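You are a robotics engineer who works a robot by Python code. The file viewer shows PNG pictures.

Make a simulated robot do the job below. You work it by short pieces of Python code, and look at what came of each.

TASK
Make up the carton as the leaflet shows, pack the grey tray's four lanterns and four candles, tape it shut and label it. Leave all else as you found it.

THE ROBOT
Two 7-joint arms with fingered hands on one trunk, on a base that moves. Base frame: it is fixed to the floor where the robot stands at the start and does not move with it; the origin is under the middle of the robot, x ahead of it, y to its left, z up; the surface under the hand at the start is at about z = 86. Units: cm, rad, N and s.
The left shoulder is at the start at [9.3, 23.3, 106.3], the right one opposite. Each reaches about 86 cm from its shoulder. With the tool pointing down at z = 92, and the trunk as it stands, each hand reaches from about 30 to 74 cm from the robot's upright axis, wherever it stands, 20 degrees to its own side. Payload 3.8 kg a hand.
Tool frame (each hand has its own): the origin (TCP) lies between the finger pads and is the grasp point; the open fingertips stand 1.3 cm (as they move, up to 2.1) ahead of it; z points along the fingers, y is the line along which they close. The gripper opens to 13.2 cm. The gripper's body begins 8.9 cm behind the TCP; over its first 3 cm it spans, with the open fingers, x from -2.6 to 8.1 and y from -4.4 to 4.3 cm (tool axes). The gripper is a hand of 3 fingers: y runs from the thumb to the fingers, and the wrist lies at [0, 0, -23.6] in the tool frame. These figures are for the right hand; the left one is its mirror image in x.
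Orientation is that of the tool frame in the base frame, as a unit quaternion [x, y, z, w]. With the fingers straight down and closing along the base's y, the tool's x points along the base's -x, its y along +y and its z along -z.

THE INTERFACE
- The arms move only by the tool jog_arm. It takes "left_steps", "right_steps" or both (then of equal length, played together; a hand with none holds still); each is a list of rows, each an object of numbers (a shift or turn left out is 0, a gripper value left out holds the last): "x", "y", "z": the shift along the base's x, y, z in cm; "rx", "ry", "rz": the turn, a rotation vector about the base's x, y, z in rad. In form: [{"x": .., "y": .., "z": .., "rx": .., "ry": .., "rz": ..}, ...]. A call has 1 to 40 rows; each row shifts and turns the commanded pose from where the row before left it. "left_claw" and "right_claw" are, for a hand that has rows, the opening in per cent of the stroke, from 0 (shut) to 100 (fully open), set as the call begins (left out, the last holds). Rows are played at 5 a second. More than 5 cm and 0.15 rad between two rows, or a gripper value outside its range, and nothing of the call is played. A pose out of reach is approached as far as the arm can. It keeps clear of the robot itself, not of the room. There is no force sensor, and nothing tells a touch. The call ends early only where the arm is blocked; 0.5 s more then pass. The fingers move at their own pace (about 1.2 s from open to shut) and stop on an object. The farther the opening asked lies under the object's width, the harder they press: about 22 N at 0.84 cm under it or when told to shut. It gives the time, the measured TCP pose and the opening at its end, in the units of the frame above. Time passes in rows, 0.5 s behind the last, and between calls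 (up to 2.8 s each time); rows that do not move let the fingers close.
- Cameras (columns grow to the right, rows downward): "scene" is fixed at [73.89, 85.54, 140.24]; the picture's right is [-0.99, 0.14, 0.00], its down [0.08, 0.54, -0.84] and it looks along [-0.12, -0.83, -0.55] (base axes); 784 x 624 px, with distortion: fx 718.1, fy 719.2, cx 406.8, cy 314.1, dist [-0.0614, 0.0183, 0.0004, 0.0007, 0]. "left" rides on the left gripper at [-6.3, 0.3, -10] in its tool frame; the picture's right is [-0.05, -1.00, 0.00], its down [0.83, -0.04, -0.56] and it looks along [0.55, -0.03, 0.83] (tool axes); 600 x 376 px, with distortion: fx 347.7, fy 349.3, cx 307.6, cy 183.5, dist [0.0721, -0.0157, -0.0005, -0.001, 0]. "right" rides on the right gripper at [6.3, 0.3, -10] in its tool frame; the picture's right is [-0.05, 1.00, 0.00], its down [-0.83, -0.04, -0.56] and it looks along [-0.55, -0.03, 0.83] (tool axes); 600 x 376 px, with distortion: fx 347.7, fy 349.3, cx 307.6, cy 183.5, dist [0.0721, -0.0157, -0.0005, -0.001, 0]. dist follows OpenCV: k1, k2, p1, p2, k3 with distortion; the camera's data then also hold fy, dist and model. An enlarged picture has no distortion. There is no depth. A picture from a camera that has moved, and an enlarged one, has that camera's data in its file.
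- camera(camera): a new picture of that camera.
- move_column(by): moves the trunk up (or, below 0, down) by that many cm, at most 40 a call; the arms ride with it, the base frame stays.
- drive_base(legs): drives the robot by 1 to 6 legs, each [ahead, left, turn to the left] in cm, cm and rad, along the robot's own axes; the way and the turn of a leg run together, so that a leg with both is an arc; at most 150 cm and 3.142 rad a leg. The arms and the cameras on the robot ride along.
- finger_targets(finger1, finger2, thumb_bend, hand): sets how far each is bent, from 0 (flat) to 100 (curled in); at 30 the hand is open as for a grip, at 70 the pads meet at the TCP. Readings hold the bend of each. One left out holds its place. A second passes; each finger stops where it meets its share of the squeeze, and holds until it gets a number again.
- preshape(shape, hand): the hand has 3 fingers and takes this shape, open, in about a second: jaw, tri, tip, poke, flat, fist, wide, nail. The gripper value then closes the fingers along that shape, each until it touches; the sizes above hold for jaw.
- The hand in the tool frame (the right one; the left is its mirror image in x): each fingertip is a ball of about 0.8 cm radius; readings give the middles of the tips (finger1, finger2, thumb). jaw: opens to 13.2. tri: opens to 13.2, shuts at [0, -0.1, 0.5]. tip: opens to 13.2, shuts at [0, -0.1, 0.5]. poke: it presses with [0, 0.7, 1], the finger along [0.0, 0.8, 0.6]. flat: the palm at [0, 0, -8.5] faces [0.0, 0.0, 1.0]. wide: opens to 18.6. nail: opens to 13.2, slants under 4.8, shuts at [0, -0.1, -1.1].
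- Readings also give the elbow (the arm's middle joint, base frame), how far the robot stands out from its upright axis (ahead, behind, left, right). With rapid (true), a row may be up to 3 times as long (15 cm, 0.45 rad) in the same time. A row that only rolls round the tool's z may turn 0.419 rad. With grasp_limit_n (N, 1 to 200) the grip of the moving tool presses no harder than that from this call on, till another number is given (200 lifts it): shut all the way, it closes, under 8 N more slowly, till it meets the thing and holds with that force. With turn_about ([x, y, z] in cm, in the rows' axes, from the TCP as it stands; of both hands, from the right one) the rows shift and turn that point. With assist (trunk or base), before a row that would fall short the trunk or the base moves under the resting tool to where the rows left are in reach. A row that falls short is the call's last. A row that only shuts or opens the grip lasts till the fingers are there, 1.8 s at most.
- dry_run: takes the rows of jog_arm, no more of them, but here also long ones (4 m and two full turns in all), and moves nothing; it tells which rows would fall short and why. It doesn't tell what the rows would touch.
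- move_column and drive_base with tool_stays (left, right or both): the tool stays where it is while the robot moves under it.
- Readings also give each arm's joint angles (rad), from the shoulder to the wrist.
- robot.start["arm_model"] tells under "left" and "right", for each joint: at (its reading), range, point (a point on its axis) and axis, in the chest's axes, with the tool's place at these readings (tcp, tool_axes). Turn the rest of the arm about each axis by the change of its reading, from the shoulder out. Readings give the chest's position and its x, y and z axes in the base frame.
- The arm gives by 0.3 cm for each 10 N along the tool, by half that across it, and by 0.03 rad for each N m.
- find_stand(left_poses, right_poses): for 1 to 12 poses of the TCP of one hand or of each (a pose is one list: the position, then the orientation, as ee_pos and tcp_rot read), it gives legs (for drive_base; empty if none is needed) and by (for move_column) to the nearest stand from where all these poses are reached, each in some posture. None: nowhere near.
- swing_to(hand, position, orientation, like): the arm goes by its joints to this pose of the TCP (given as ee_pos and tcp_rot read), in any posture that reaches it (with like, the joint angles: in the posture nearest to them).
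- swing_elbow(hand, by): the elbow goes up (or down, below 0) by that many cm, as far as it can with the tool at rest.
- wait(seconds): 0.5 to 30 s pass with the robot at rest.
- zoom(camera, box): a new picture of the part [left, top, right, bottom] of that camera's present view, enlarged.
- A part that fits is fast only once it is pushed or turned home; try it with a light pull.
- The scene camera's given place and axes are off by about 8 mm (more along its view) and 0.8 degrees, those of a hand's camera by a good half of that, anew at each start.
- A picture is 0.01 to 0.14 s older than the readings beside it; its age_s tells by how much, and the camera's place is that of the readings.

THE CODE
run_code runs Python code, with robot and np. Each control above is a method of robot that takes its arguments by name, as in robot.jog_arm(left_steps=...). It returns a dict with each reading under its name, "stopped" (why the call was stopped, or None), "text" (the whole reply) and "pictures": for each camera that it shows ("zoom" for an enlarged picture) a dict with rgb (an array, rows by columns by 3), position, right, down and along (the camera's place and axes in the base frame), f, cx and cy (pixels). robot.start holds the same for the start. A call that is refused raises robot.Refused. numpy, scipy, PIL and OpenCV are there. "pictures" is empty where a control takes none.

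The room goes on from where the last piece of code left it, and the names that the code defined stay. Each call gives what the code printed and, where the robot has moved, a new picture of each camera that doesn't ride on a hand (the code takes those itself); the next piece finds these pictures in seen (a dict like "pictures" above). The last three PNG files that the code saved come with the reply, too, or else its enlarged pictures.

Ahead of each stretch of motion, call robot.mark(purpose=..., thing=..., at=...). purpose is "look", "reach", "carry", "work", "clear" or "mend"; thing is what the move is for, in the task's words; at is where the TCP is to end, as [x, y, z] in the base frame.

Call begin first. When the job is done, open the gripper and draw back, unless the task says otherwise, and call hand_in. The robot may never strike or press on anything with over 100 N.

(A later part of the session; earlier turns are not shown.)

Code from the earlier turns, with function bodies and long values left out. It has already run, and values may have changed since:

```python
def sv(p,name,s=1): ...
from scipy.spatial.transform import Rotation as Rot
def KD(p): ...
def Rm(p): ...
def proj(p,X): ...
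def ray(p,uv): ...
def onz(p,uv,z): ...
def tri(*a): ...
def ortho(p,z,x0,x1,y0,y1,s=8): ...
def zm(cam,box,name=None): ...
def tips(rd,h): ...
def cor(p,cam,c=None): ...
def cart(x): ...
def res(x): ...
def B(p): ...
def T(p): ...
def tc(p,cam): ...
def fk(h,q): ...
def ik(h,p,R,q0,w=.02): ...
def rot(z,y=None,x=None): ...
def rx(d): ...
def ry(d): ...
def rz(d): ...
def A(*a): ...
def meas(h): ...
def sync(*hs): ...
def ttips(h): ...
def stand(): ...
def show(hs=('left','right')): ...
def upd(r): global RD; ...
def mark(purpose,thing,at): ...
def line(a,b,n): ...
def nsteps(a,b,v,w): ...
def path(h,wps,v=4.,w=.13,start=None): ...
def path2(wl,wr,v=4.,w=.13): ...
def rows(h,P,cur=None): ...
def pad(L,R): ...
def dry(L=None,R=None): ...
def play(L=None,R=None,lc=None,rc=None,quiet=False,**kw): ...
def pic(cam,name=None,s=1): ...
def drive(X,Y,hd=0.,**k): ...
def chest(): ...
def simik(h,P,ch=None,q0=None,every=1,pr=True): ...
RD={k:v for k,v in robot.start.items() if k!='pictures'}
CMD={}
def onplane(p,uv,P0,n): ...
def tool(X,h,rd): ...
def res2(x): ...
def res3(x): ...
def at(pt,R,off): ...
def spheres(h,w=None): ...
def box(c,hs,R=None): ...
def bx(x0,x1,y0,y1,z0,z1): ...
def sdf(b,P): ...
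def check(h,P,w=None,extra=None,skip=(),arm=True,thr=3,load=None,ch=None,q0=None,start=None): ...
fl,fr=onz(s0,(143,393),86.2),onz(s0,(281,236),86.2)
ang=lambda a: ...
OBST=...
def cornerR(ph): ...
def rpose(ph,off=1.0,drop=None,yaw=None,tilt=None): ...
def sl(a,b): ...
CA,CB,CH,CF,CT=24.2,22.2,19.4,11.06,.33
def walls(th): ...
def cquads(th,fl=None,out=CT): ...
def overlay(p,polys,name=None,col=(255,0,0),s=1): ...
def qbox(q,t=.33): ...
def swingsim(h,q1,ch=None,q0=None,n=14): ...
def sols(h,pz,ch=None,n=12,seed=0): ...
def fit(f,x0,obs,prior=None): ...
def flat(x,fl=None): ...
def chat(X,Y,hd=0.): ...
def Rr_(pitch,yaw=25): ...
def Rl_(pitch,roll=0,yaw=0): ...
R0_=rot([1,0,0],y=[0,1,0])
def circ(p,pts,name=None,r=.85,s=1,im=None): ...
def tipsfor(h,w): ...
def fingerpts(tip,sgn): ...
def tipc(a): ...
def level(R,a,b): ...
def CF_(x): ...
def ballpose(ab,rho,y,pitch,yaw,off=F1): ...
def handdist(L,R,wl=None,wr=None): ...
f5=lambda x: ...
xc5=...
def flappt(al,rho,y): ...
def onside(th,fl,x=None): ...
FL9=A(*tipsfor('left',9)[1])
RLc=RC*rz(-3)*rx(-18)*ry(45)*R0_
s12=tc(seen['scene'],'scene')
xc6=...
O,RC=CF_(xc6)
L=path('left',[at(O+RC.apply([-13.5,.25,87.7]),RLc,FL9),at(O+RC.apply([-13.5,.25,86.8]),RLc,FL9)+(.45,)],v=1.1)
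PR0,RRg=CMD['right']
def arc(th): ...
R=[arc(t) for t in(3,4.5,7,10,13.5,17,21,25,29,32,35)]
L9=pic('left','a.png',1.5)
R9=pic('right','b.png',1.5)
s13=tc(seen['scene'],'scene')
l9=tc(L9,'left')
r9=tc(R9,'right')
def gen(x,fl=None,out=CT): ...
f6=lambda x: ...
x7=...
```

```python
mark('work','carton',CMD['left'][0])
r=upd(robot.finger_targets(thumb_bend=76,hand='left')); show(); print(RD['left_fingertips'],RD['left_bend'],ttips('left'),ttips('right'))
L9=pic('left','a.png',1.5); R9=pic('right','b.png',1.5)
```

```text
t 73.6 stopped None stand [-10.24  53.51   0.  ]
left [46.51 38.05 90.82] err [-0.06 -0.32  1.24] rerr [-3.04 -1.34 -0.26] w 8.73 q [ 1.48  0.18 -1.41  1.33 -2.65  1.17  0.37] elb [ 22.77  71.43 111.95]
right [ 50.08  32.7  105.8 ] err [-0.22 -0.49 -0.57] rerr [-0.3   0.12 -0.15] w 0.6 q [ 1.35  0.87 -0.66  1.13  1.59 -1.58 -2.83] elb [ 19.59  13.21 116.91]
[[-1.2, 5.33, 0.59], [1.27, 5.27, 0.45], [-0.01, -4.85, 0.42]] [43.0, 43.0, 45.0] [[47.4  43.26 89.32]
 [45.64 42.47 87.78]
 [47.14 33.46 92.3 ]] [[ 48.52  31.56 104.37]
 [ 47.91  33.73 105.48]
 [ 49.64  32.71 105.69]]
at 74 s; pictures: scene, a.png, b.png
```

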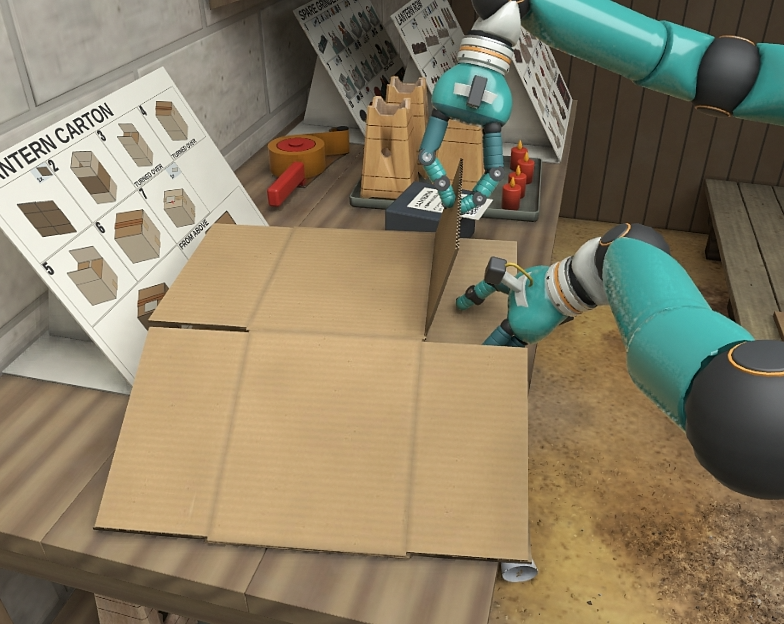

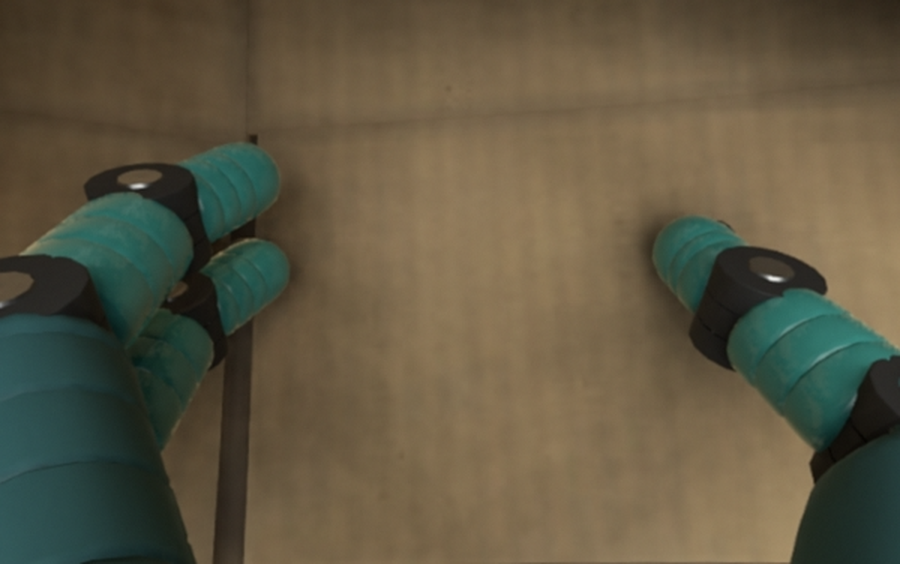

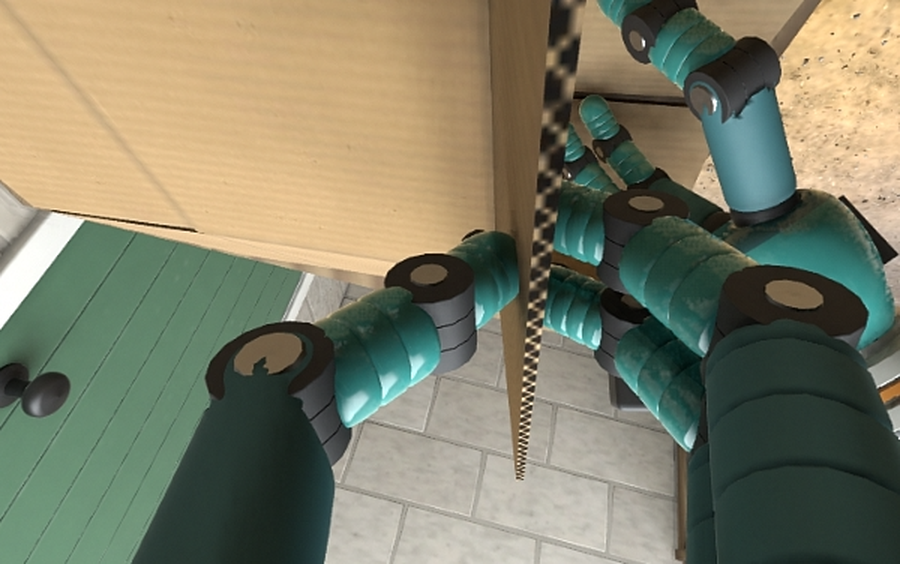

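```python
def sph_tips(h,tp):
    old=RD[h+'_fingertips']; RD[h+'_fingertips']=tp; s=spheres(h); RD[h+'_fingertips']=old; return s
Sl,rl=sph_tips('left',[[-1.2,5.33,.5],[1.25,5.3,.5],[0,-1.,.4]]); FL9=A(1.25,5.3,.48)
def locq(th,dn=-78): return {k:qbox(v+A(0,0,86.4)) for k,v in cquads(th,{('D','n'):dn},out=CT/2).items()}
ii=[i for i in range(len(rl)) if i not in(8,9)]
for th in(27,32,38,45,55,65,80,95,110,120,130,140,150):
    Bq=locq(th); best=[]
    for pitch in(30,45):
      bb=(-9,)
      for lean in range(-30,75,6):
        Rl=rz(-3)*rx(-lean)*ry(pitch)*R0_; X0=Rl.apply(Sl-FL9)
        for yf in np.arange(0.3,23,.75):
            X=X0+A(-13.3,yf,87.25); m=min((sdf(Bq[k],X)-rl).min() for k in('Bn','Cn','Dn','B','C','D')); m=min(m,(X[ii,2]-rl[ii]).min()-86.4+1.2)
            if m>bb[0]: bb=(round(m,1),lean,yf)
      best.append(bb)
    print(th,best)
```

```text
27 [(np.float64(1.2), 24, np.float64(1.8)), (np.float64(0.4), 18, np.float64(1.8))]
32 [(np.float64(1.4), 24, np.float64(2.55)), (np.float64(0.6), 18, np.float64(2.55))]
38 [(np.float64(1.1), 30, np.float64(1.8)), (np.float64(0.8), -12, np.float64(10.8))]
45 [(np.float64(1.7), 0, np.float64(10.05)), (np.float64(1.8), 0, np.float64(10.05))]
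55 [(np.float64(2.1), 0, np.float64(11.55)), (np.float64(2.5), 6, np.float64(11.55))]
65 [(np.float64(2.1), 0, np.float64(12.3)), (np.float64(2.5), 6, np.float64(14.55))]
80 [(np.float64(2.1), 0, np.float64(13.05)), (np.float64(2.5), 6, np.float64(18.3))]
95 [(np.float64(2.1), 0, np.float64(14.55)), (np.float64(2.5), 6, np.float64(19.8))]
110 [(np.float64(2.1), 0, np.float64(16.05)), (np.float64(2.5), 6, np.float64(19.8))]
120 [(np.float64(2.1), 0, np.float64(17.55)), (np.float64(2.5), 6, np.float64(20.55))]
130 [(np.float64(2.0), 6, np.float64(20.55)), (np.float64(2.3), 18, np.float64(20.55))]
140 [(np.float64(1.2), 12, np.float64(22.05)), (np.float64(1.1), 66, np.float64(18.3))]
150 [(np.float64(0.6), -12, np.float64(22.05)), (np.float64(0.1), 60, np.float64(22.05))]
at 74 s; pictures: none, as the robot has not moved
```

```python
O,RC=CF_([x7[0],x7[1]+.1,9.2])
def lpose(yf,lean,pitch,z=86.85,x=-13.4,yaw=-3): return at(O+RC.apply([x,yf,z]),RC*rz(yaw)*rx(-lean)*ry(pitch)*R0_,FL9)
print(RC.inv().apply(CMD['left'][0]+CMD['left'][1].apply(FL9)-O))
L=[lpose(.3,21,43),lpose(.8,24,40),lpose(1.4,26,37),lpose(1.9,26,34)]
dry(L); mark('work','carton',L[-1][0]); play(L=L); show(['right']); print(RD['left_fingertips'],RD['left_bend'],ttips('left'))
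L9=pic('left','a.png',1.5); R9=pic('right','b.png',1.5)
```

```text
[-13.7    0.36  86.78]
every row is in reach
left fingertips at the last pose, as now bent (base frame): [[60.7, 24.4, 88.6], [59.1, 24.0, 86.9], [57.2, 15.5, 92.3]]
t 74.9 stopped None stand [-10.23  53.52   0.  ]
left [46.38 40.27 90.58] err [-0.06 -0.12  0.23] rerr [ 0.12 -0.15 -0.38] w 6.53 q [ 1.52  0.21 -1.6   1.42 -2.84  1.24  0.73] elb [ 22.93  71.7  112.7 ]
t 74.9 stopped None stand [-10.23  53.52   0.  ]
right [ 50.03  33.09 106.37] err [-0.27 -0.1  -0.  ] rerr [ 0.11 -0.11 -0.1 ] w 0.57 q [ 1.35  0.87 -0.66  1.14  1.59 -1.58 -2.82] elb [ 19.58  13.34 117.29]
[[-1.2, 5.33, 0.59], [1.24, 4.68, 0.46], [-0.04, -2.65, 0.27]] [43.0, 46.0, 57.0] [[47.02 45.45 88.85]
 [45.71 43.87 87.38]
 [46.87 37.88 91.63]]
at 75 s; pictures: scene, a.png, b.png
```

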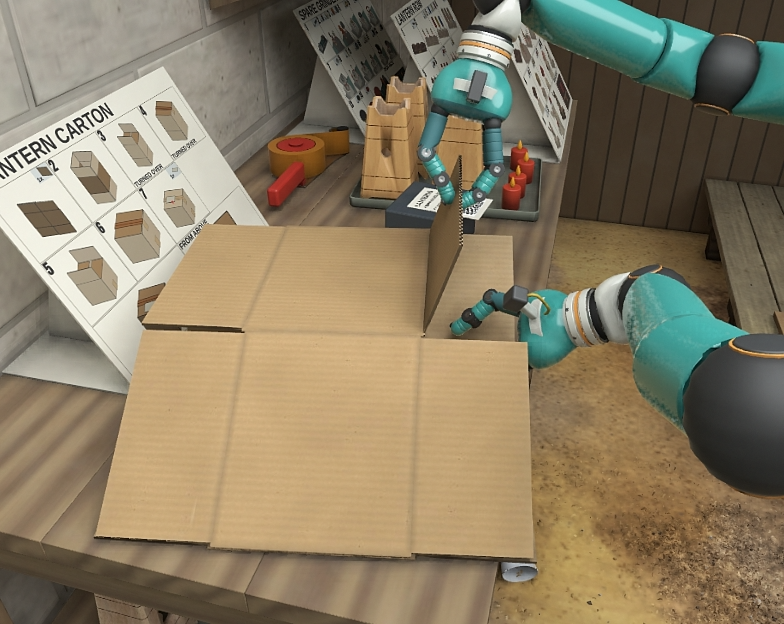

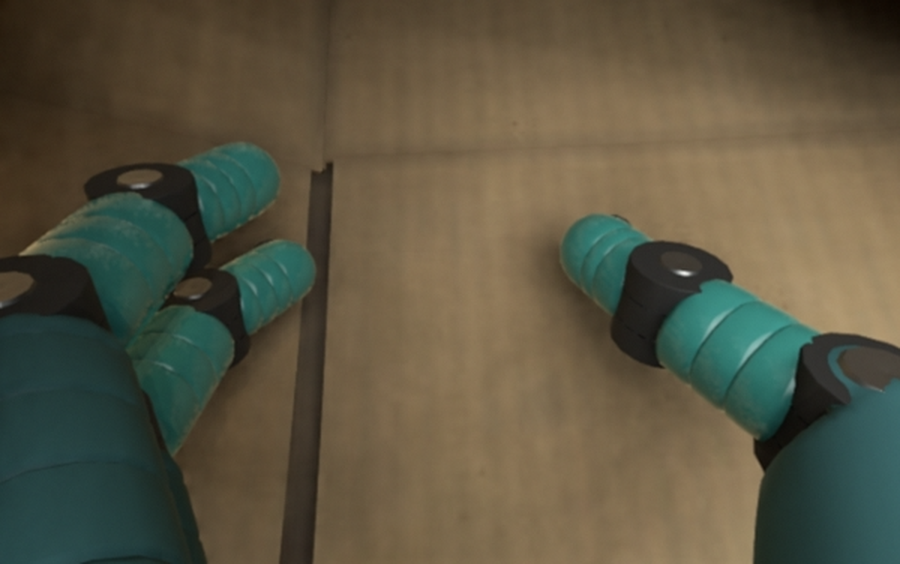

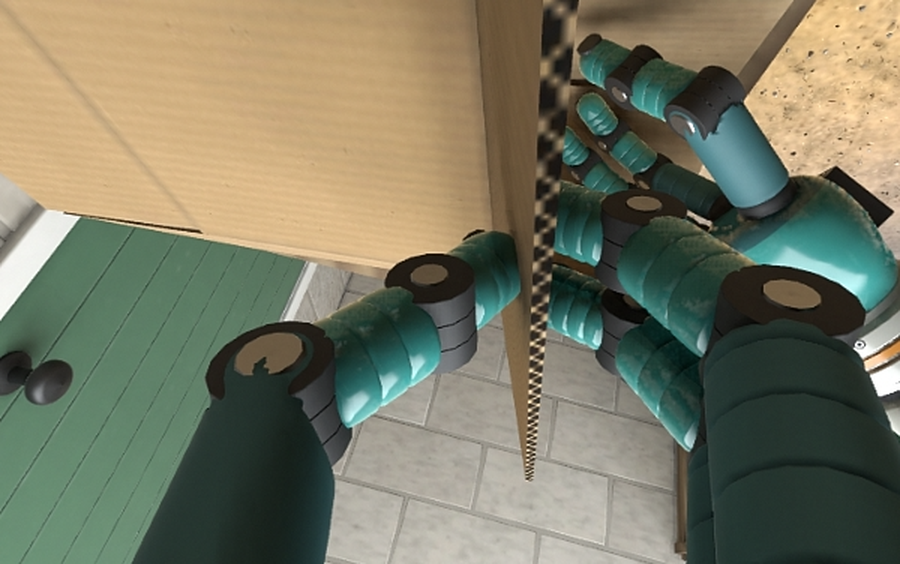

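```python
s14=tc(seen['scene'],'scene'); l9=tc(L9,'left'); r9=tc(R9,'right')
x8=fit(f6,x7,[(s14,'Df',3,(204,224)),(s14,'Df',2,(142,324)),(s14,'Af',2,(95,538)),(s14,'An',2,(537,563)),(s14,'Df',1,(244,328)),(s14,'Cn',2,(528,342)),(s14,'Cn',1,(420,337)),(s14,'Dn',2,(461,246)),(s14,'Dn',3,(460,155)),(r9,'Dn',2,A(529,480)/1.5),(l9,'A',0,A(322,171)/1.5),(r9,'Df',1,A(200,230)/1.5)])
Q=f6(x8); pin=ttips('right')[2]; h0=Q['Dn'][0]; ux=(Q['Dn'][1]-h0)/23.56; vx=(Q['Dn'][3]-h0)/CF; print('pinch on flap',(pin-h0)@ux,(pin-h0)@vx)
O,RC=CF_([x8[0],x8[1],x8[3]]); print(RC.inv().apply(ttips('left')-O))
Sl,rl=spheres('left',5.3); FL9=A(1.2,3.45,.5)
ths=[27,29,31,33,35,37,39,41,44,48,53,60]; leans=np.arange(-12,31,3.); yfs=np.arange(1,14,.6)
Cc=np.zeros((len(ths),len(leans),len(yfs)))
for a,th in enumerate(ths):
    Bq=locq(th,-73)
    for b,lean in enumerate(leans):
        X0=(rz(-5)*rx(-lean)*ry(35)*R0_).apply(Sl-FL9); X=(X0[None]+np.c_[np.full(len(yfs),-13.8),yfs,np.full(len(yfs),87.25)][:,None]).reshape(-1,3)
        m=np.min([(sdf(Bq[k],X).reshape(len(yfs),-1)-rl).min(1) for k in('Bn','Cn','Dn','B','C','D')],0); Cc[a,b]=np.minimum(m,(X0[ii,2]+.85-rl[ii]).min()+.9)
for a in(0,2,4,6,8):
    print(ths[a]); print(np.round(Cc[a,::2,::2],1))
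```

```text
fit [59.19 45.35 86.57 10.83  0.25 -0.37 28.32 72.29] res [ 0.8 -0.  -0.1 -0.2 -1.   0.6 -0.2 -0.7 -1.2 -0.7 -0.6  0.1  0.3  1.1  0.  -0.6 -0.3 -0.8  0.6 -0.2 -0.   0.6  1.4 -0.2]
pinch on flap 8.883736102722294 8.940524772685466
[[-11.93   2.38  88.85]
 [-13.52   1.08  87.38]
 [-13.51  -5.03  91.63]]
27
[[-1.  -1.1 -1.3 -1.  -1.2 -0.7 -0.7 -1.1 -1.2 -1.3 -1. ]
 [-1.4 -1.2 -1.3 -1.  -0.4 -0.6 -1.1 -1.2 -1.2 -1.2 -1.1]
 [-1.1 -1.1 -0.8 -0.3 -0.5 -1.1 -1.3 -1.1 -1.3 -1.1 -1.2]
 [-0.9 -0.7 -0.1 -0.3 -0.9 -1.3 -1.2 -1.2 -1.3 -1.1 -1.2]
 [-0.5  0.1 -0.1 -0.6 -1.1 -1.2 -1.2 -1.3 -1.3 -1.1 -1.2]
 [ 0.3  0.1 -0.3 -0.8 -1.3 -1.  -1.1 -1.3 -1.2 -1.2 -1.1]
 [ 0.2 -0.1 -0.4 -0.9 -1.5 -1.  -1.1 -1.2 -1.3 -1.3 -1.2]
 [ 0.  -0.3 -0.5 -1.  -1.4 -1.  -1.1 -1.1 -1.2 -1.4 -1.4]]
31
[[-1.  -1.  -1.2 -1.1 -1.3 -0.8 -0.2 -0.  -0.7 -1.1 -1.3]
 [-0.9 -1.4 -1.1 -1.2 -0.6  0.   0.1 -0.5 -1.1 -1.3 -1.4]
 [-1.  -1.1 -1.  -0.5  0.1  0.3 -0.4 -1.  -1.3 -1.3 -1.3]
 [-1.3 -1.  -0.4  0.2  0.5 -0.1 -0.8 -1.3 -1.3 -1.2 -1.2]
 [-0.9 -0.3  0.3  0.5  0.2 -0.5 -1.1 -1.2 -1.1 -1.1 -1.2]
 [-0.2  0.4  0.6  0.1 -0.1 -0.7 -1.3 -1.1 -1.  -1.  -1.3]
 [ 0.5  0.4 -0.  -0.  -0.3 -0.9 -1.4 -1.2 -1.  -1.  -1.4]
 [ 0.1 -0.3  0.2 -0.2 -0.4 -1.  -1.3 -1.2 -0.9 -1.3 -1.4]]
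35
[[-0.9 -1.1 -0.8 -1.5 -1.1 -0.9 -0.2  0.3 -0.9 -2.  -1.3]
 [-1.2 -1.  -1.2 -1.2 -0.8 -0.1  0.3 -0.8 -1.5 -0.8 -1.2]
 [-1.3 -1.1 -1.4 -0.7 -0.   0.4 -0.6 -1.1 -0.5 -1.2 -1.2]
 [-1.  -1.2 -0.7 -0.   0.4 -0.5 -0.8 -0.3 -0.9 -1.3 -1.3]
 [-1.1 -0.7 -0.   0.3 -0.5 -0.6 -0.1 -0.6 -1.3 -1.3 -1.2]
 [-0.7  0.   0.2 -0.7 -0.6 -0.1 -0.2 -0.9 -1.3 -1.1 -1.1]
 [ 0.1 -0.1 -0.9 -0.6 -0.2 -0.  -0.5 -1.2 -1.1 -1.  -1.1]
 [-0.4 -1.2 -0.8 -0.5  0.2 -0.2 -0.6 -1.3 -1.  -1.  -1.1]]
39
[[-0.9 -0.8 -1.3 -1.1 -1.2 -1.1 -0.3  0.4  0.3 -0.6 -1.4]
 [-0.8 -1.1 -1.3 -1.2 -1.1 -0.3  0.5  0.  -1.  -1.8 -1.6]
 [-0.9 -1.5 -1.  -1.  -0.3  0.5 -0.2 -1.3 -1.9 -1.2 -0.9]
 [-1.2 -1.  -1.  -0.3  0.5 -0.3 -1.5 -1.6 -0.9 -0.6 -1.3]
 [-1.2 -0.9 -0.3  0.4 -0.5 -1.6 -1.4 -0.7 -0.3 -1.1 -1.2]
 [-0.9 -0.4  0.4 -0.6 -1.7 -1.4 -0.6 -0.  -0.7 -1.4 -1.2]
 [-0.4  0.4 -0.8 -2.  -1.4 -0.6 -0.2 -0.2 -0.9 -1.2 -1. ]
 [ 0.3 -0.9 -1.8 -1.6 -0.8 -0.4 -0.  -0.4 -1.1 -1.  -0.9]]
44
[[-0.3 -1.  -0.8 -1.  -1.5 -1.2 -0.4  0.4  0.4  0.4  0.4]
 [-1.  -0.9 -0.9 -1.4 -1.4 -0.5  0.3  1.1  0.9  0.  -0.8]
 [-1.  -0.8 -1.3 -1.3 -0.6  0.2  1.1  0.5 -0.3 -1.2 -2. ]
 [-0.9 -1.2 -1.3 -0.6  0.2  1.1  0.2 -0.6 -1.5 -1.8 -1. ]
 [-1.  -1.3 -0.7  0.1  0.9  0.  -0.8 -1.7 -1.6 -0.8 -0.7]
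 [-1.3 -0.9 -0.1  0.8 -0.1 -0.9 -1.8 -1.5 -0.7 -0.3 -1.1]
 [-1.  -0.2  0.7 -0.1 -0.9 -1.7 -1.6 -0.7 -0.1 -0.6 -1.5]
 [-0.3  0.6  0.1 -0.8 -1.6 -1.7 -0.8 -0.3 -0.2 -0.9 -1.2]]
at 75 s; pictures: none, as the robot has not moved
```

```python
PR0,RRg=CMD['right']; TH0=x8[6]
def arc(th,up=0.):
    a,a0=np.radians(th),np.radians(TH0); return (PR0+RC.apply([0,CB*(np.cos(a0)-np.cos(a)),CB*(np.sin(a)-np.sin(a0))+up]),RRg)
plan=[(28.5,22,1.7),(29,18,2.5),(30,13,3.7),(31,8,5),(33,3,6.2),(35.5,0,7),(39,-2,8),(42.5,-3,9.2),(46,-2,10.2),(50,0,11.2)]
R=[arc(t) for t,_,_ in plan]; L=[lpose(y,l,np.interp(t,[28,44,50],[35,35,39]),z=86.97,x=-14,yaw=-5) for t,l,y in plan]
L=[((CMD['left'][0]+L[0][0])/2,L[0][1])]+L; R=[CMD['right']]+R
dry(L,R); mark('work','carton',R[-1][0]); play(L,R,lc=40); print(RD['left_fingertips'],ttips('left'))
L9=pic('left','a.png',1.5); R9=pic('right','b.png',1.5)
```

```text
every row is in reach
left fingertips at the last pose, as now bent (base frame): [[62.3, 34.7, 88.7], [60.6, 34.6, 86.9], [59.1, 27.3, 88.0]]
right fingertips at the last pose, as now bent (base frame): [[58.1, 16.6, 111.4], [58.2, 18.8, 112.4], [59.4, 17.2, 112.7]]
t 77.6 stopped None stand [-10.24  53.51   0.  ]
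left [44.04 50.09 88.54] err [-0.01 -0.24  0.32] rerr [ 0.42 -0.43 -0.39] w 5.32 q [ 1.7   0.32 -1.82  1.61 -2.5   1.35  0.52] elb [ 24.26  73.56 118.75]
right [ 49.11  38.5  112.71] err [-0.2   0.13 -0.14] rerr [ 0.02  0.19 -0.03] w 0.55 q [ 1.5   0.83 -0.69  1.15  1.62 -1.63 -2.68] elb [ 21.23  15.91 120.51]
[[-1.12, 3.51, 0.52], [1.18, 3.38, 0.49], [0.02, -3.55, 0.4]] [[44.81 53.68 89.12]
 [43.37 53.43 87.33]
 [44.68 46.58 88.25]]
at 78 s; pictures: scene, a.png, b.png
```

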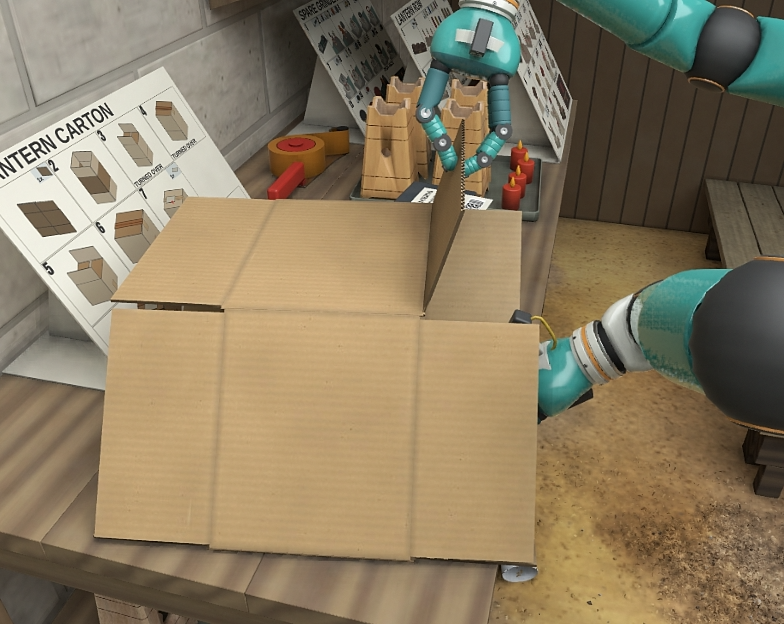

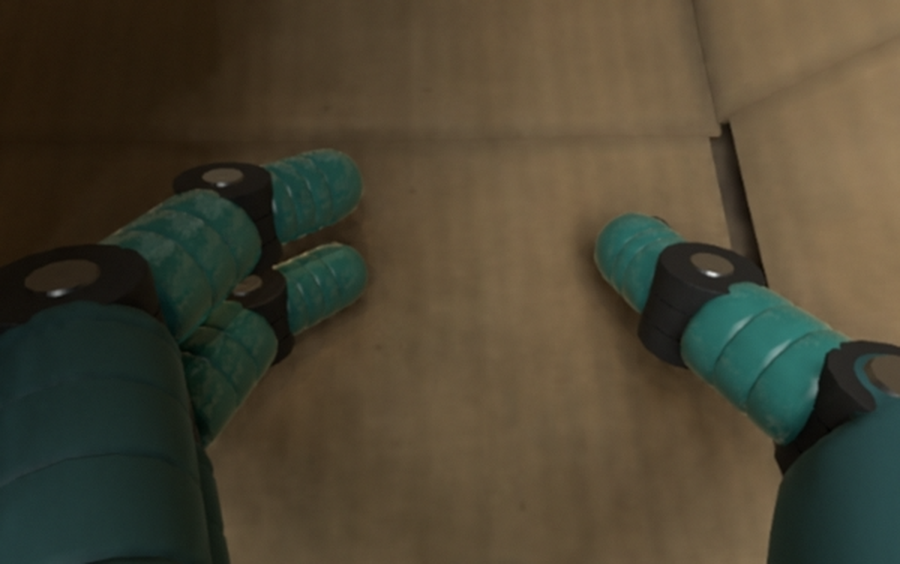

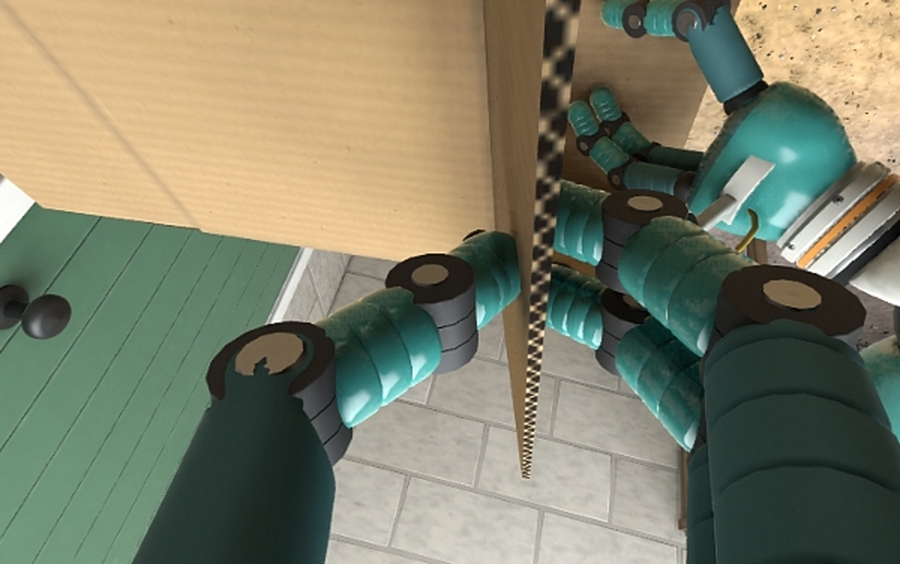

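```python
s15=tc(seen['scene'],'scene'); l9=tc(L9,'left'); r9=tc(R9,'right')
x9=fit(f6,x8,[(s15,'Df',3,(187,197)),(s15,'Df',2,(111,300)),(s15,'Af',2,(94,538)),(s15,'An',2,(537,566)),(s15,'Df',1,(222,306)),(s15,'Cn',2,(538,325)),(s15,'Cn',1,(420,320)),(s15,'Dn',2,(462,211)),(s15,'Dn',3,(464,120)),(r9,'Dn',2,A(526,478)/1.5),(l9,'An',0,A(711,137)/1.5),(r9,'Df',1,A(200,230)/1.5)])
O,RC=CF_([x9[0],x9[1],x9[3]]); PR0,RRg=CMD['right']; TH0=x9[6]
print(RC.inv().apply(ttips('left')-O))
plan=[(53,0,12.5),(56,0,14),(60,0,15.5),(65,0,17),(71,1,17.3)]+[(t,np.interp(t,[71,100,135],[1,6,14]),17.3) for t in(78,85,92,99,106,113,119,125,130,134)]
R=[arc(t) for t,_,_ in plan]; L=[lpose(y,l,np.interp(t,[50,100,134],[39,37,33]),z=np.interp(t,[65,75],[86.97,86.85]),x=-13.8,yaw=-5) for t,l,y in plan]
Sl,rl=spheres('left'); q=np.array(RD['left_joint angles']); c,Rc=chest()
for (t,_,_),(p,Rl) in zip(plan,L):
    q,e=ik('left',Rc.T@(p-c),Rc.T@Rl.as_matrix(),q,w=.2); pts=fk('left',q)[2]; el,wr=c+Rc@pts[3],c+Rc@pts[5]
    X=np.r_[p+Rl.apply(Sl),np.linspace(el,wr,6)]; rr=np.r_[rl,[5.5]*6]; Xl=RC.inv().apply(X-O); Bq=locq(t,-73)
    print(t,{k:(round(float((sdf(Bq[k],Xl)-rr).min()),1),int((sdf(Bq[k],Xl)-rr).argmin())) for k in('Bn','Cn')},q[4:6])
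handdist(L,R); dry(L,R)
```

```text
fit [59.1  45.28 86.41 10.33  0.04 -0.62 49.85 73.52] res [ 0.2 -0.6 -0.4  0.2  0.   0.2 -1.2 -0.4 -0.4 -1.   0.4 -0.2 -0.4  0.   0.5 -0.1 -0.9 -1.3  0.5 -0.1 -2.4  1.2  0.7 -0.9]
[[-12.55  10.83  89.12]
 [-14.01  10.84  87.33]
 [-13.96   3.87  88.25]]
53 {'Bn': (4.1, 18), 'Cn': (1.5, 33)} [-2.51  1.34]
56 {'Bn': (5.4, 18), 'Cn': (1.3, 33)} [-2.53  1.34]
60 {'Bn': (6.8, 18), 'Cn': (1.3, 33)} [-2.55  1.34]
65 {'Bn': (8.2, 18), 'Cn': (0.9, 4)} [-2.57  1.34]
71 {'Bn': (8.5, 18), 'Cn': (1.3, 4)} [-2.59  1.33]
78 {'Bn': (8.5, 18), 'Cn': (2.1, 4)} [-2.61  1.33]
85 {'Bn': (8.2, 20), 'Cn': (2.7, 4)} [-2.63  1.32]
92 {'Bn': (7.7, 20), 'Cn': (3.2, 12)} [-2.65  1.32]
99 {'Bn': (7.0, 20), 'Cn': (3.5, 12)} [-2.66  1.31]
106 {'Bn': (6.2, 20), 'Cn': (3.7, 12)} [-2.7   1.31]
113 {'Bn': (5.3, 20), 'Cn': (3.8, 12)} [-2.73  1.32]
119 {'Bn': (4.3, 20), 'Cn': (3.8, 12)} [-2.76  1.32]
125 {'Bn': (3.3, 20), 'Cn': (3.7, 12)} [-2.79  1.32]
130 {'Bn': (2.3, 20), 'Cn': (3.7, 12)} [-2.81  1.33]
134 {'Bn': (1.5, 33), 'Cn': (3.6, 12)} [-2.83  1.33]
hands (10.55, 14, (np.int64(33), np.int64(2)))
every row is in reach
left fingertips at the last pose, as now bent (base frame): [[63.1, 39.5, 88.8], [61.7, 39.3, 86.8], [60.4, 33.0, 89.5]]
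right fingertips at the last pose, as now bent (base frame): [[64.2, 45.7, 110.4], [64.3, 47.9, 111.3], [65.5, 46.3, 111.6]]
at 78 s; pictures: scene
```

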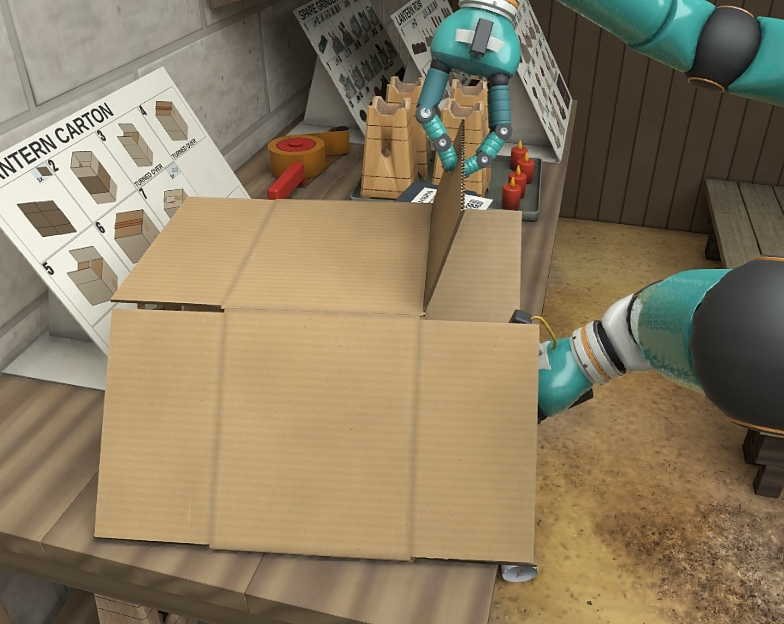

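```python
mark('work','carton',R[-1][0]); play(L,R); print(RD['right_fingertips'],ttips('left'))
L9=pic('left','a.png',1.5); R9=pic('right','b.png',1.5)
```

```text
t 81.1 stopped None stand [-10.23  53.51   0.  ]
left [43.08 56.99 89.12] err [0.14 0.18 0.21] rerr [ 0.93 -0.52 -0.05] w 5.2 q [ 1.62  0.58 -1.88  1.9  -2.85  1.35  0.81] elb [ 23.69  82.46 118.59]
right [ 43.46  67.81 112.35] err [-0.52  0.18  0.5 ] rerr [0.47 0.26 0.26] w 0.54 q [ 1.74  0.29 -0.85  1.04  1.46 -1.46 -2.25] elb [ 23.61  33.78 122.54]
[[1.2, 2.02, 0.48], [-1.18, 2.16, 0.41], [-0.01, 0.7, -0.07]] [[43.8  60.64 88.99]
 [42.6  59.69 87.17]
 [43.72 53.52 89.69]]
at 81 s; pictures: scene, a.png, b.png
```

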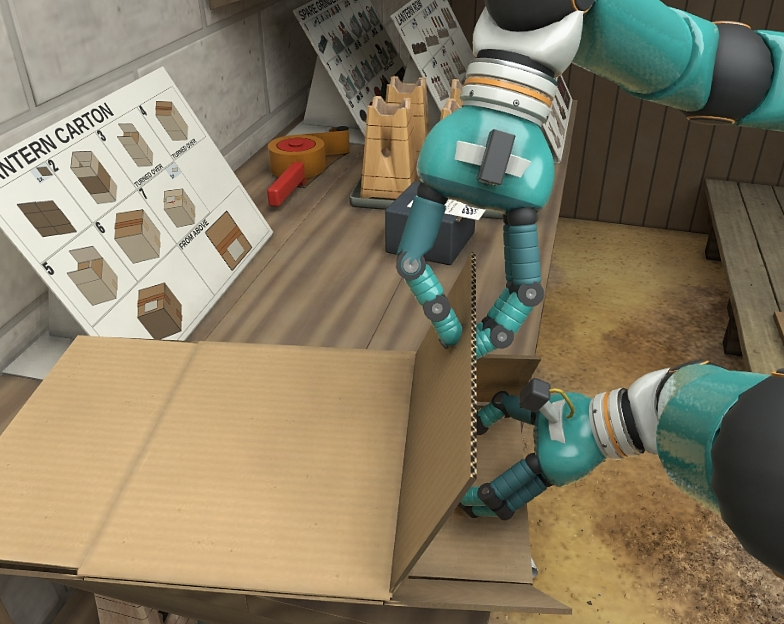

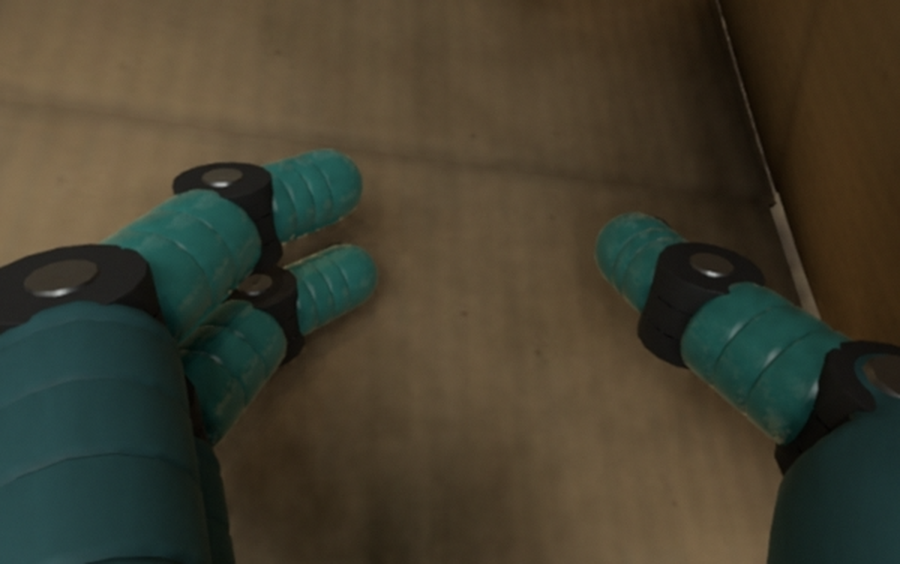

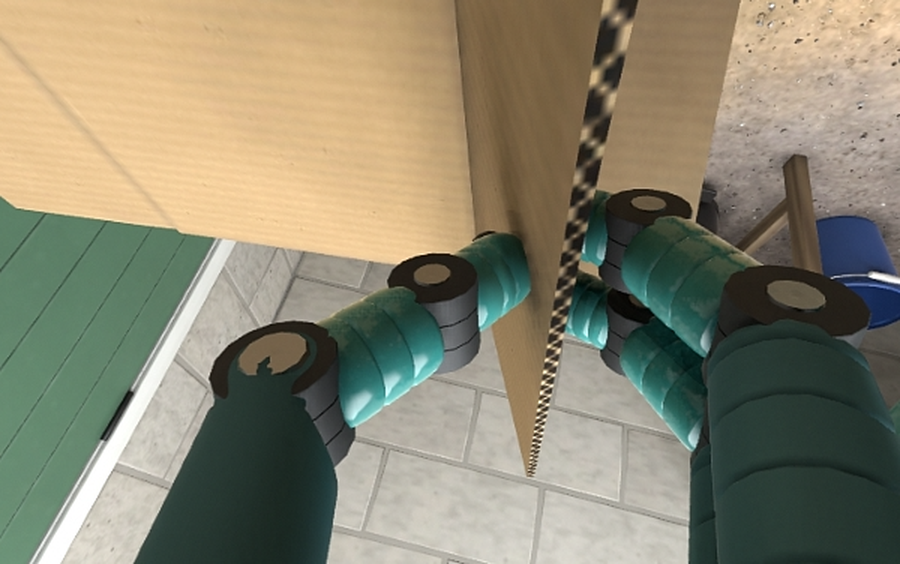

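```python
R=[arc(t) for t in(131,126,119,111,103,96,91,89)]
L=line(CMD['left'],lpose(17.3,3,38,z=86.9,x=-13.8,yaw=-5),8)
mark('work','carton',R[-1][0]); play(L,R); Sa=pic('scene','c.png')
play(R=[R[-1]]*3,rc=22)
L9=pic('left','a.png',1.5); R9=pic('right','b.png',1.5)
```

```text
t 83.9 stopped None stand [-10.23  53.52   0.  ]
left [42.98 56.32 88.82] err [-0.1  -0.16  0.49] rerr [ 0.72 -0.21  0.04] w 5.29 q [ 1.68  0.52 -1.87  1.83 -2.62  1.34  0.62] elb [ 24.23  80.09 120.09]
right [ 46.38  52.09 118.03] err [-0.44  0.02 -0.04] rerr [ 0.13 -0.1  -0.19] w 0.49 q [ 1.69  0.61 -0.73  1.14  1.57 -1.63 -2.42] elb [ 23.48  23.77 123.8 ]
t 87.7 stopped None stand [-10.24  53.51   0.  ]
right [ 46.46  52.01 118.09] err [-0.36 -0.07  0.02] rerr [ 0.13 -0.1  -0.19] w 3.02 q [ 1.69  0.61 -0.73  1.13  1.57 -1.63 -2.43] elb [ 23.53  24.2  124.17]
at 88 s; pictures: scene, c.png, a.png, b.png
```

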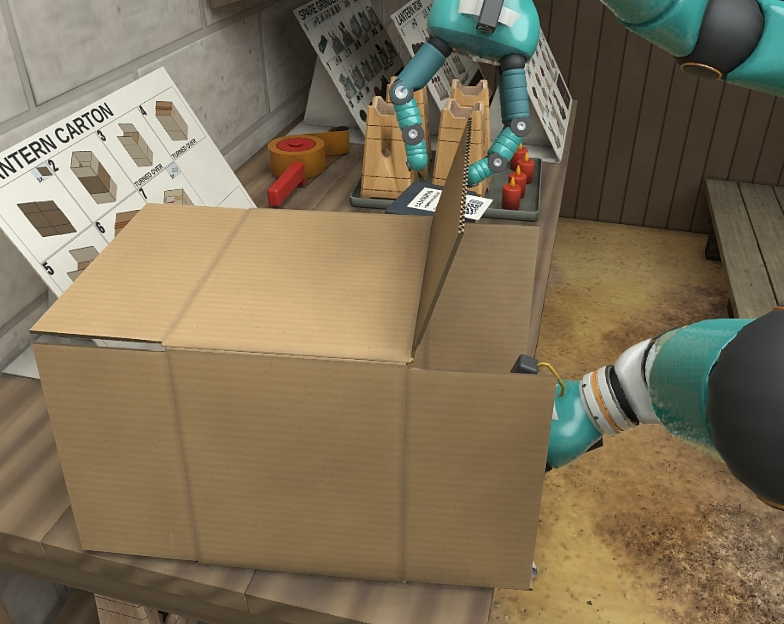

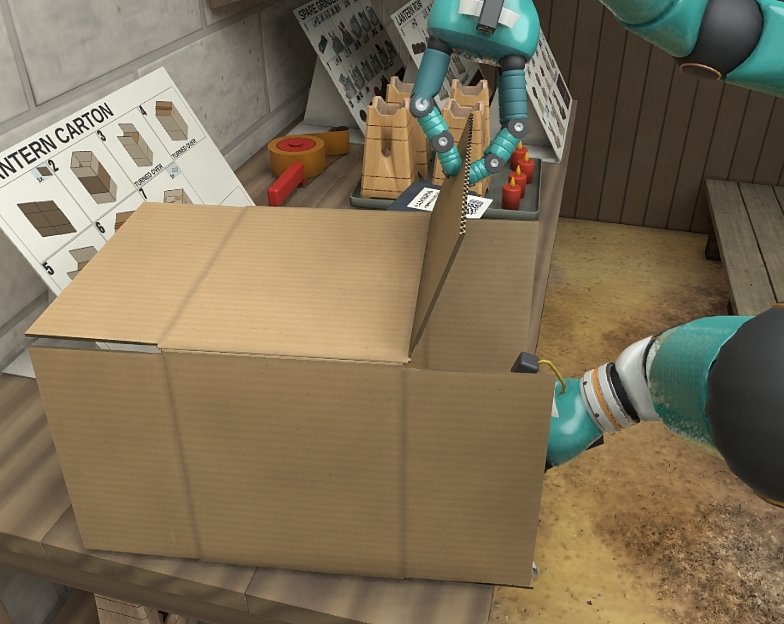

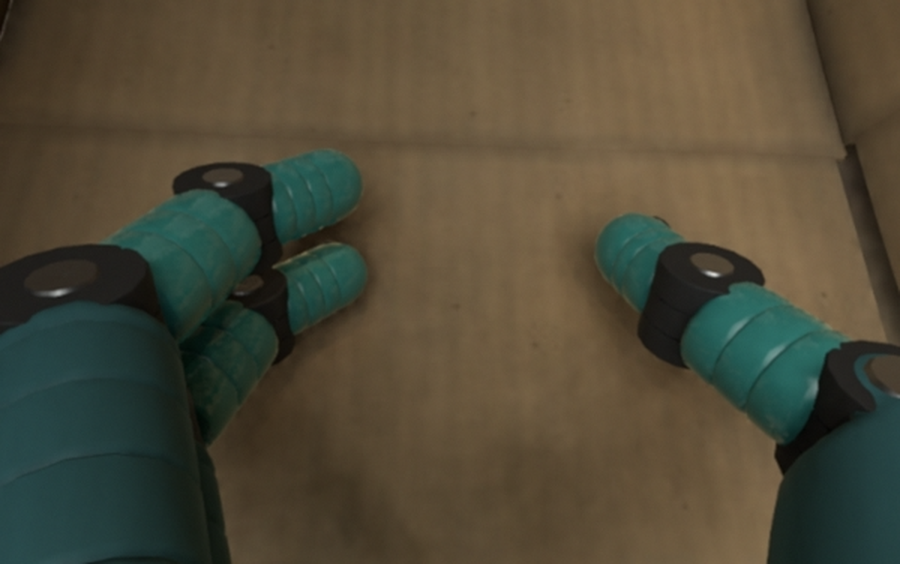

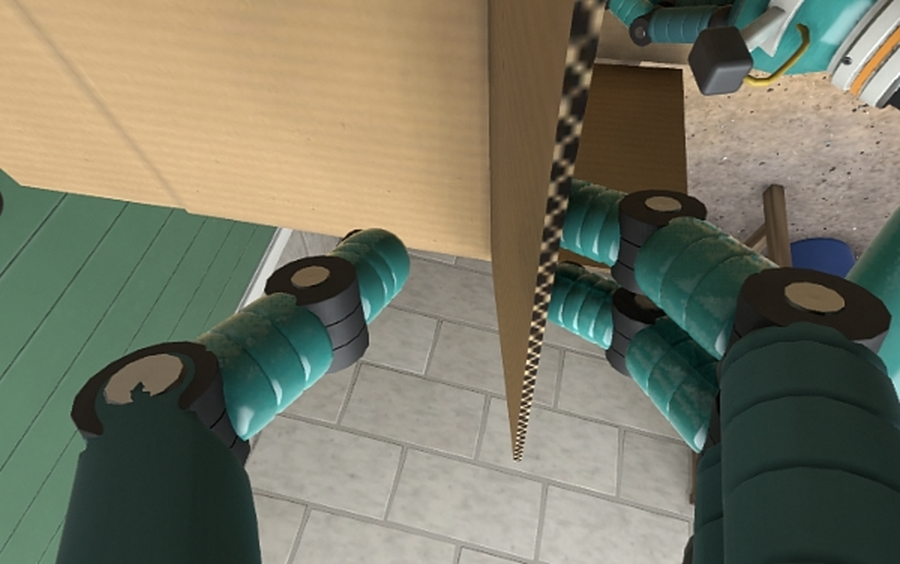

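```python
s16=tc(seen['scene'],'scene')
ZG=zm('scene',[255,115,365,215],'a.png'); zg=tc(ZG,'scene')
ZG2=zm('scene',[305,115,365,160],'b.png')
x10=fit(f6,x9,[(s16,'Df',3,(146,204)),(s16,'Df',2,(30,332)),(s16,'Af',2,(82,550)),(s16,'Df',1,(163,342)),(s16,'Cn',2,(555,375)),(s16,'Cn',1,(409,366)),(s16,'Dn',2,(462,232)),(s16,'Dn',3,(471,119)),(s16,'Cn',3,(531,589)),(s16,'Bn',2,(537,226)),(s16,'Cf',2,(32,345))])
overlay(s16,f6(x10).values(),'c.png',s=1.5)
```

```text
fit [58.55 47.2  86.12  8.84  0.05  0.13 82.02 72.59] res [-0.2  1.  -0.1  0.2  0.8  0.   0.1 -0.8  0.9  0.6 -1.   0.7  1.2 -0.5 -0.4 -1.1 -1.3  0.5 -0.3 -0.2  0.2 -0.6]
at 88 s; pictures: a.png, b.png, c.png
```

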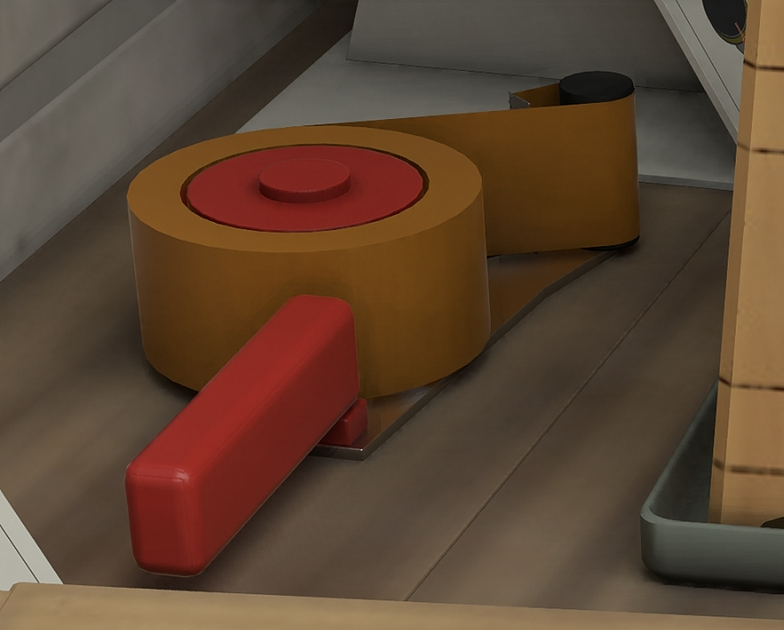

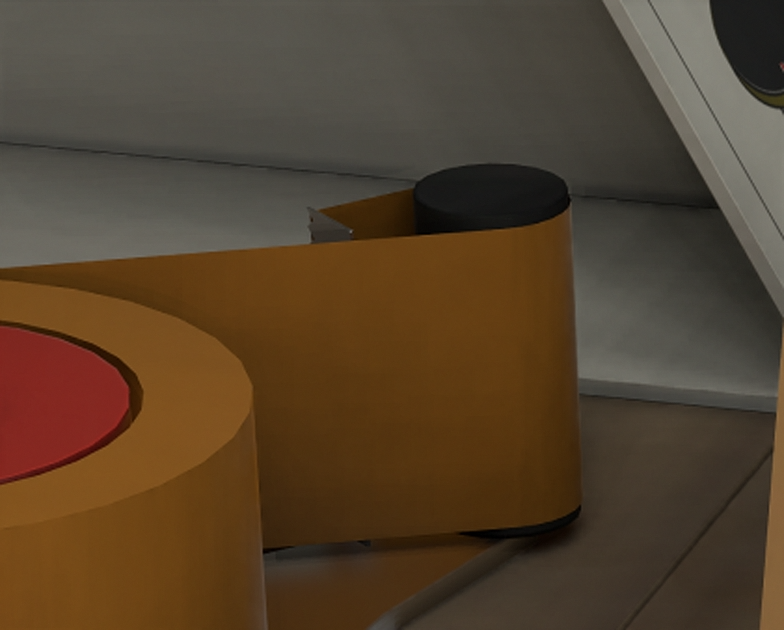

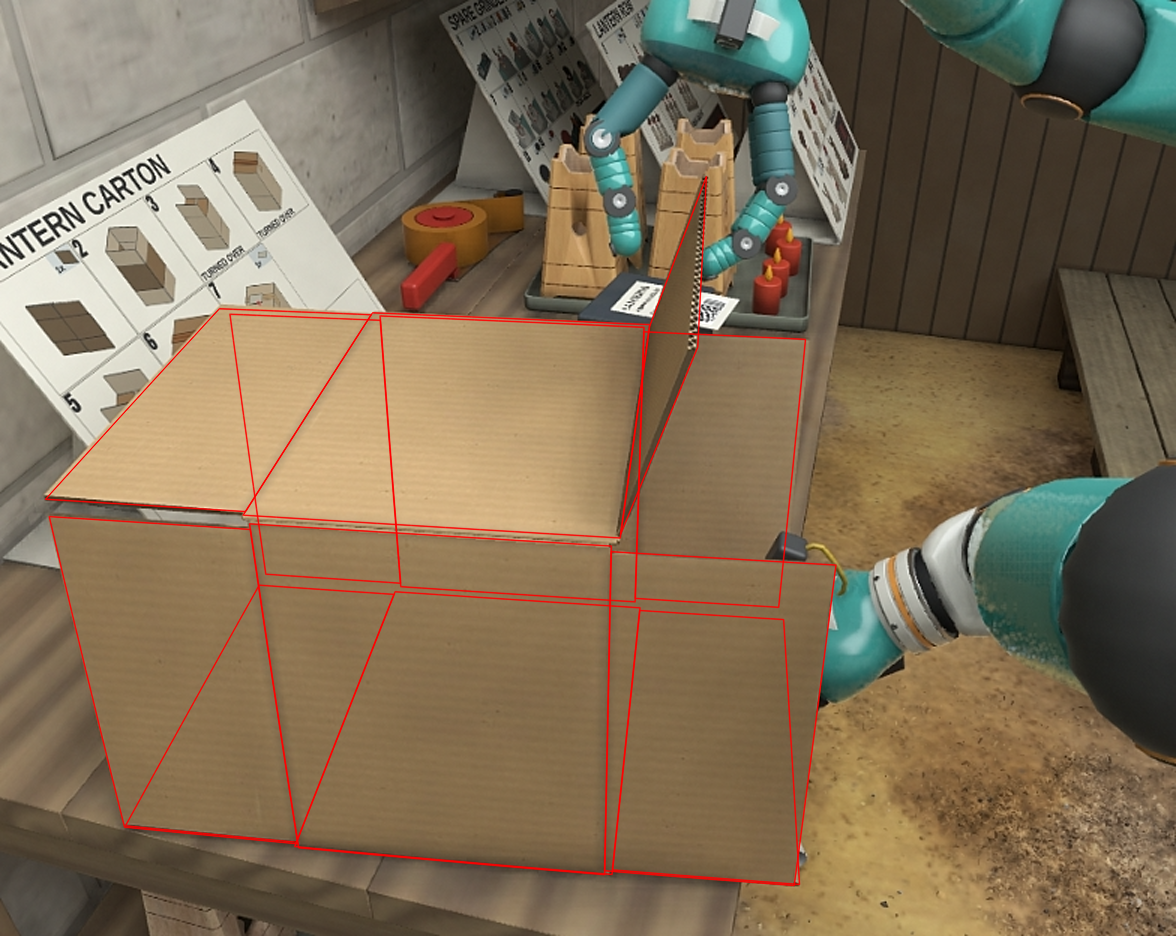

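```python
xm=fit(f6,[*x10[:6],128,72],[(s16,'Df',3,(76,336)),(s16,'Df',0,(196,343)),(s16,'Df',1,(78,571)),(s16,'Dn',2,(473,478)),(s16,'Dn',3,(474,254)),(s16,'Cn',2,(571,610)),(s16,'Bn',2,(540,360)),(s16,'Dn',0,(416,352))],prior=lambda x:[(x[2]-86.25)/.1,x[4]/.3,x[5]/.3])
O,RC=CF_([x10[0],x10[1],x10[3]]); print(RC.inv().apply(ttips('left')-O))
Q=f6(x10); h0=Q['Dn'][0]; ux=(Q['Dn'][1]-h0)/23.56; vx=(Q['Dn'][3]-h0)/CF
for t in ttips('right'): print((t-h0)@ux,(t-h0)@vx,(t-h0)@np.cross(ux,vx))
print(RD['right_fingertips'])
for n,uv,z in(('roller top',(596,88),91.6),('roller bot',(601,236),86.3),('roll c',(305,186),91.6),('roll L',(128,197),91.4),('roll R',(483,183),91.4),('blade',(510,93),91.4),('blade b',(530,103),91.4),('h end top',(162,470),90.8),('h end bot',(168,570),87),('h front top',(326,301),90.8),('plate',(361,457),86),('plate',(545,292),86),('plate',(613,253),86)): print(n,onz(zg,uv,z))
```

```text
fit [ 59.12  47.25  86.25   9.88  -0.09  -0.09 129.34  66.84] res [ 0.4  0.7 -0.   0.1 -0.2 -1.2  0.8 -0.3 -0.3 -0.9 -0.1  3.4 -0.4 -1.  -0.1  1.3  0.  -0.3 -0.3]
[[-12.68  15.01  89.1 ]
 [-14.17  15.04  87.3 ]
 [-13.91   7.99  88.55]]
8.59141277891265 8.773766720971006 -0.919150857658849
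10.800222427873795 9.886304387372054 -0.8963500792721143
9.53569279983284 9.179110863687026 3.7036979791577678
[[1.24, 2.27, 0.54], [-1.23, 2.36, 0.45], [0.01, -2.3, 0.37]]
roller top [ 82.75 -26.11  91.6 ]
roller bot [ 83.05 -26.79  86.3 ]
roll c [ 88.59 -15.34  91.6 ]
roll L [ 93.7  -13.56  91.4 ]
roll R [ 83.58 -17.5   91.4 ]
blade [ 85.48 -25.47  91.4 ]
blade b [ 84.55 -24.74  91.4 ]
h end top [85.25  3.93 90.8 ]
h end bot [86.14  2.34 87.  ]
h front top [85.36 -8.61 90.8 ]
plate [84.58 -8.46 86.  ]
plate [ 83.5  -22.34  86.  ]
plate [ 82.44 -26.17  86.  ]
at 88 s; pictures: none, as the robot has not moved
```

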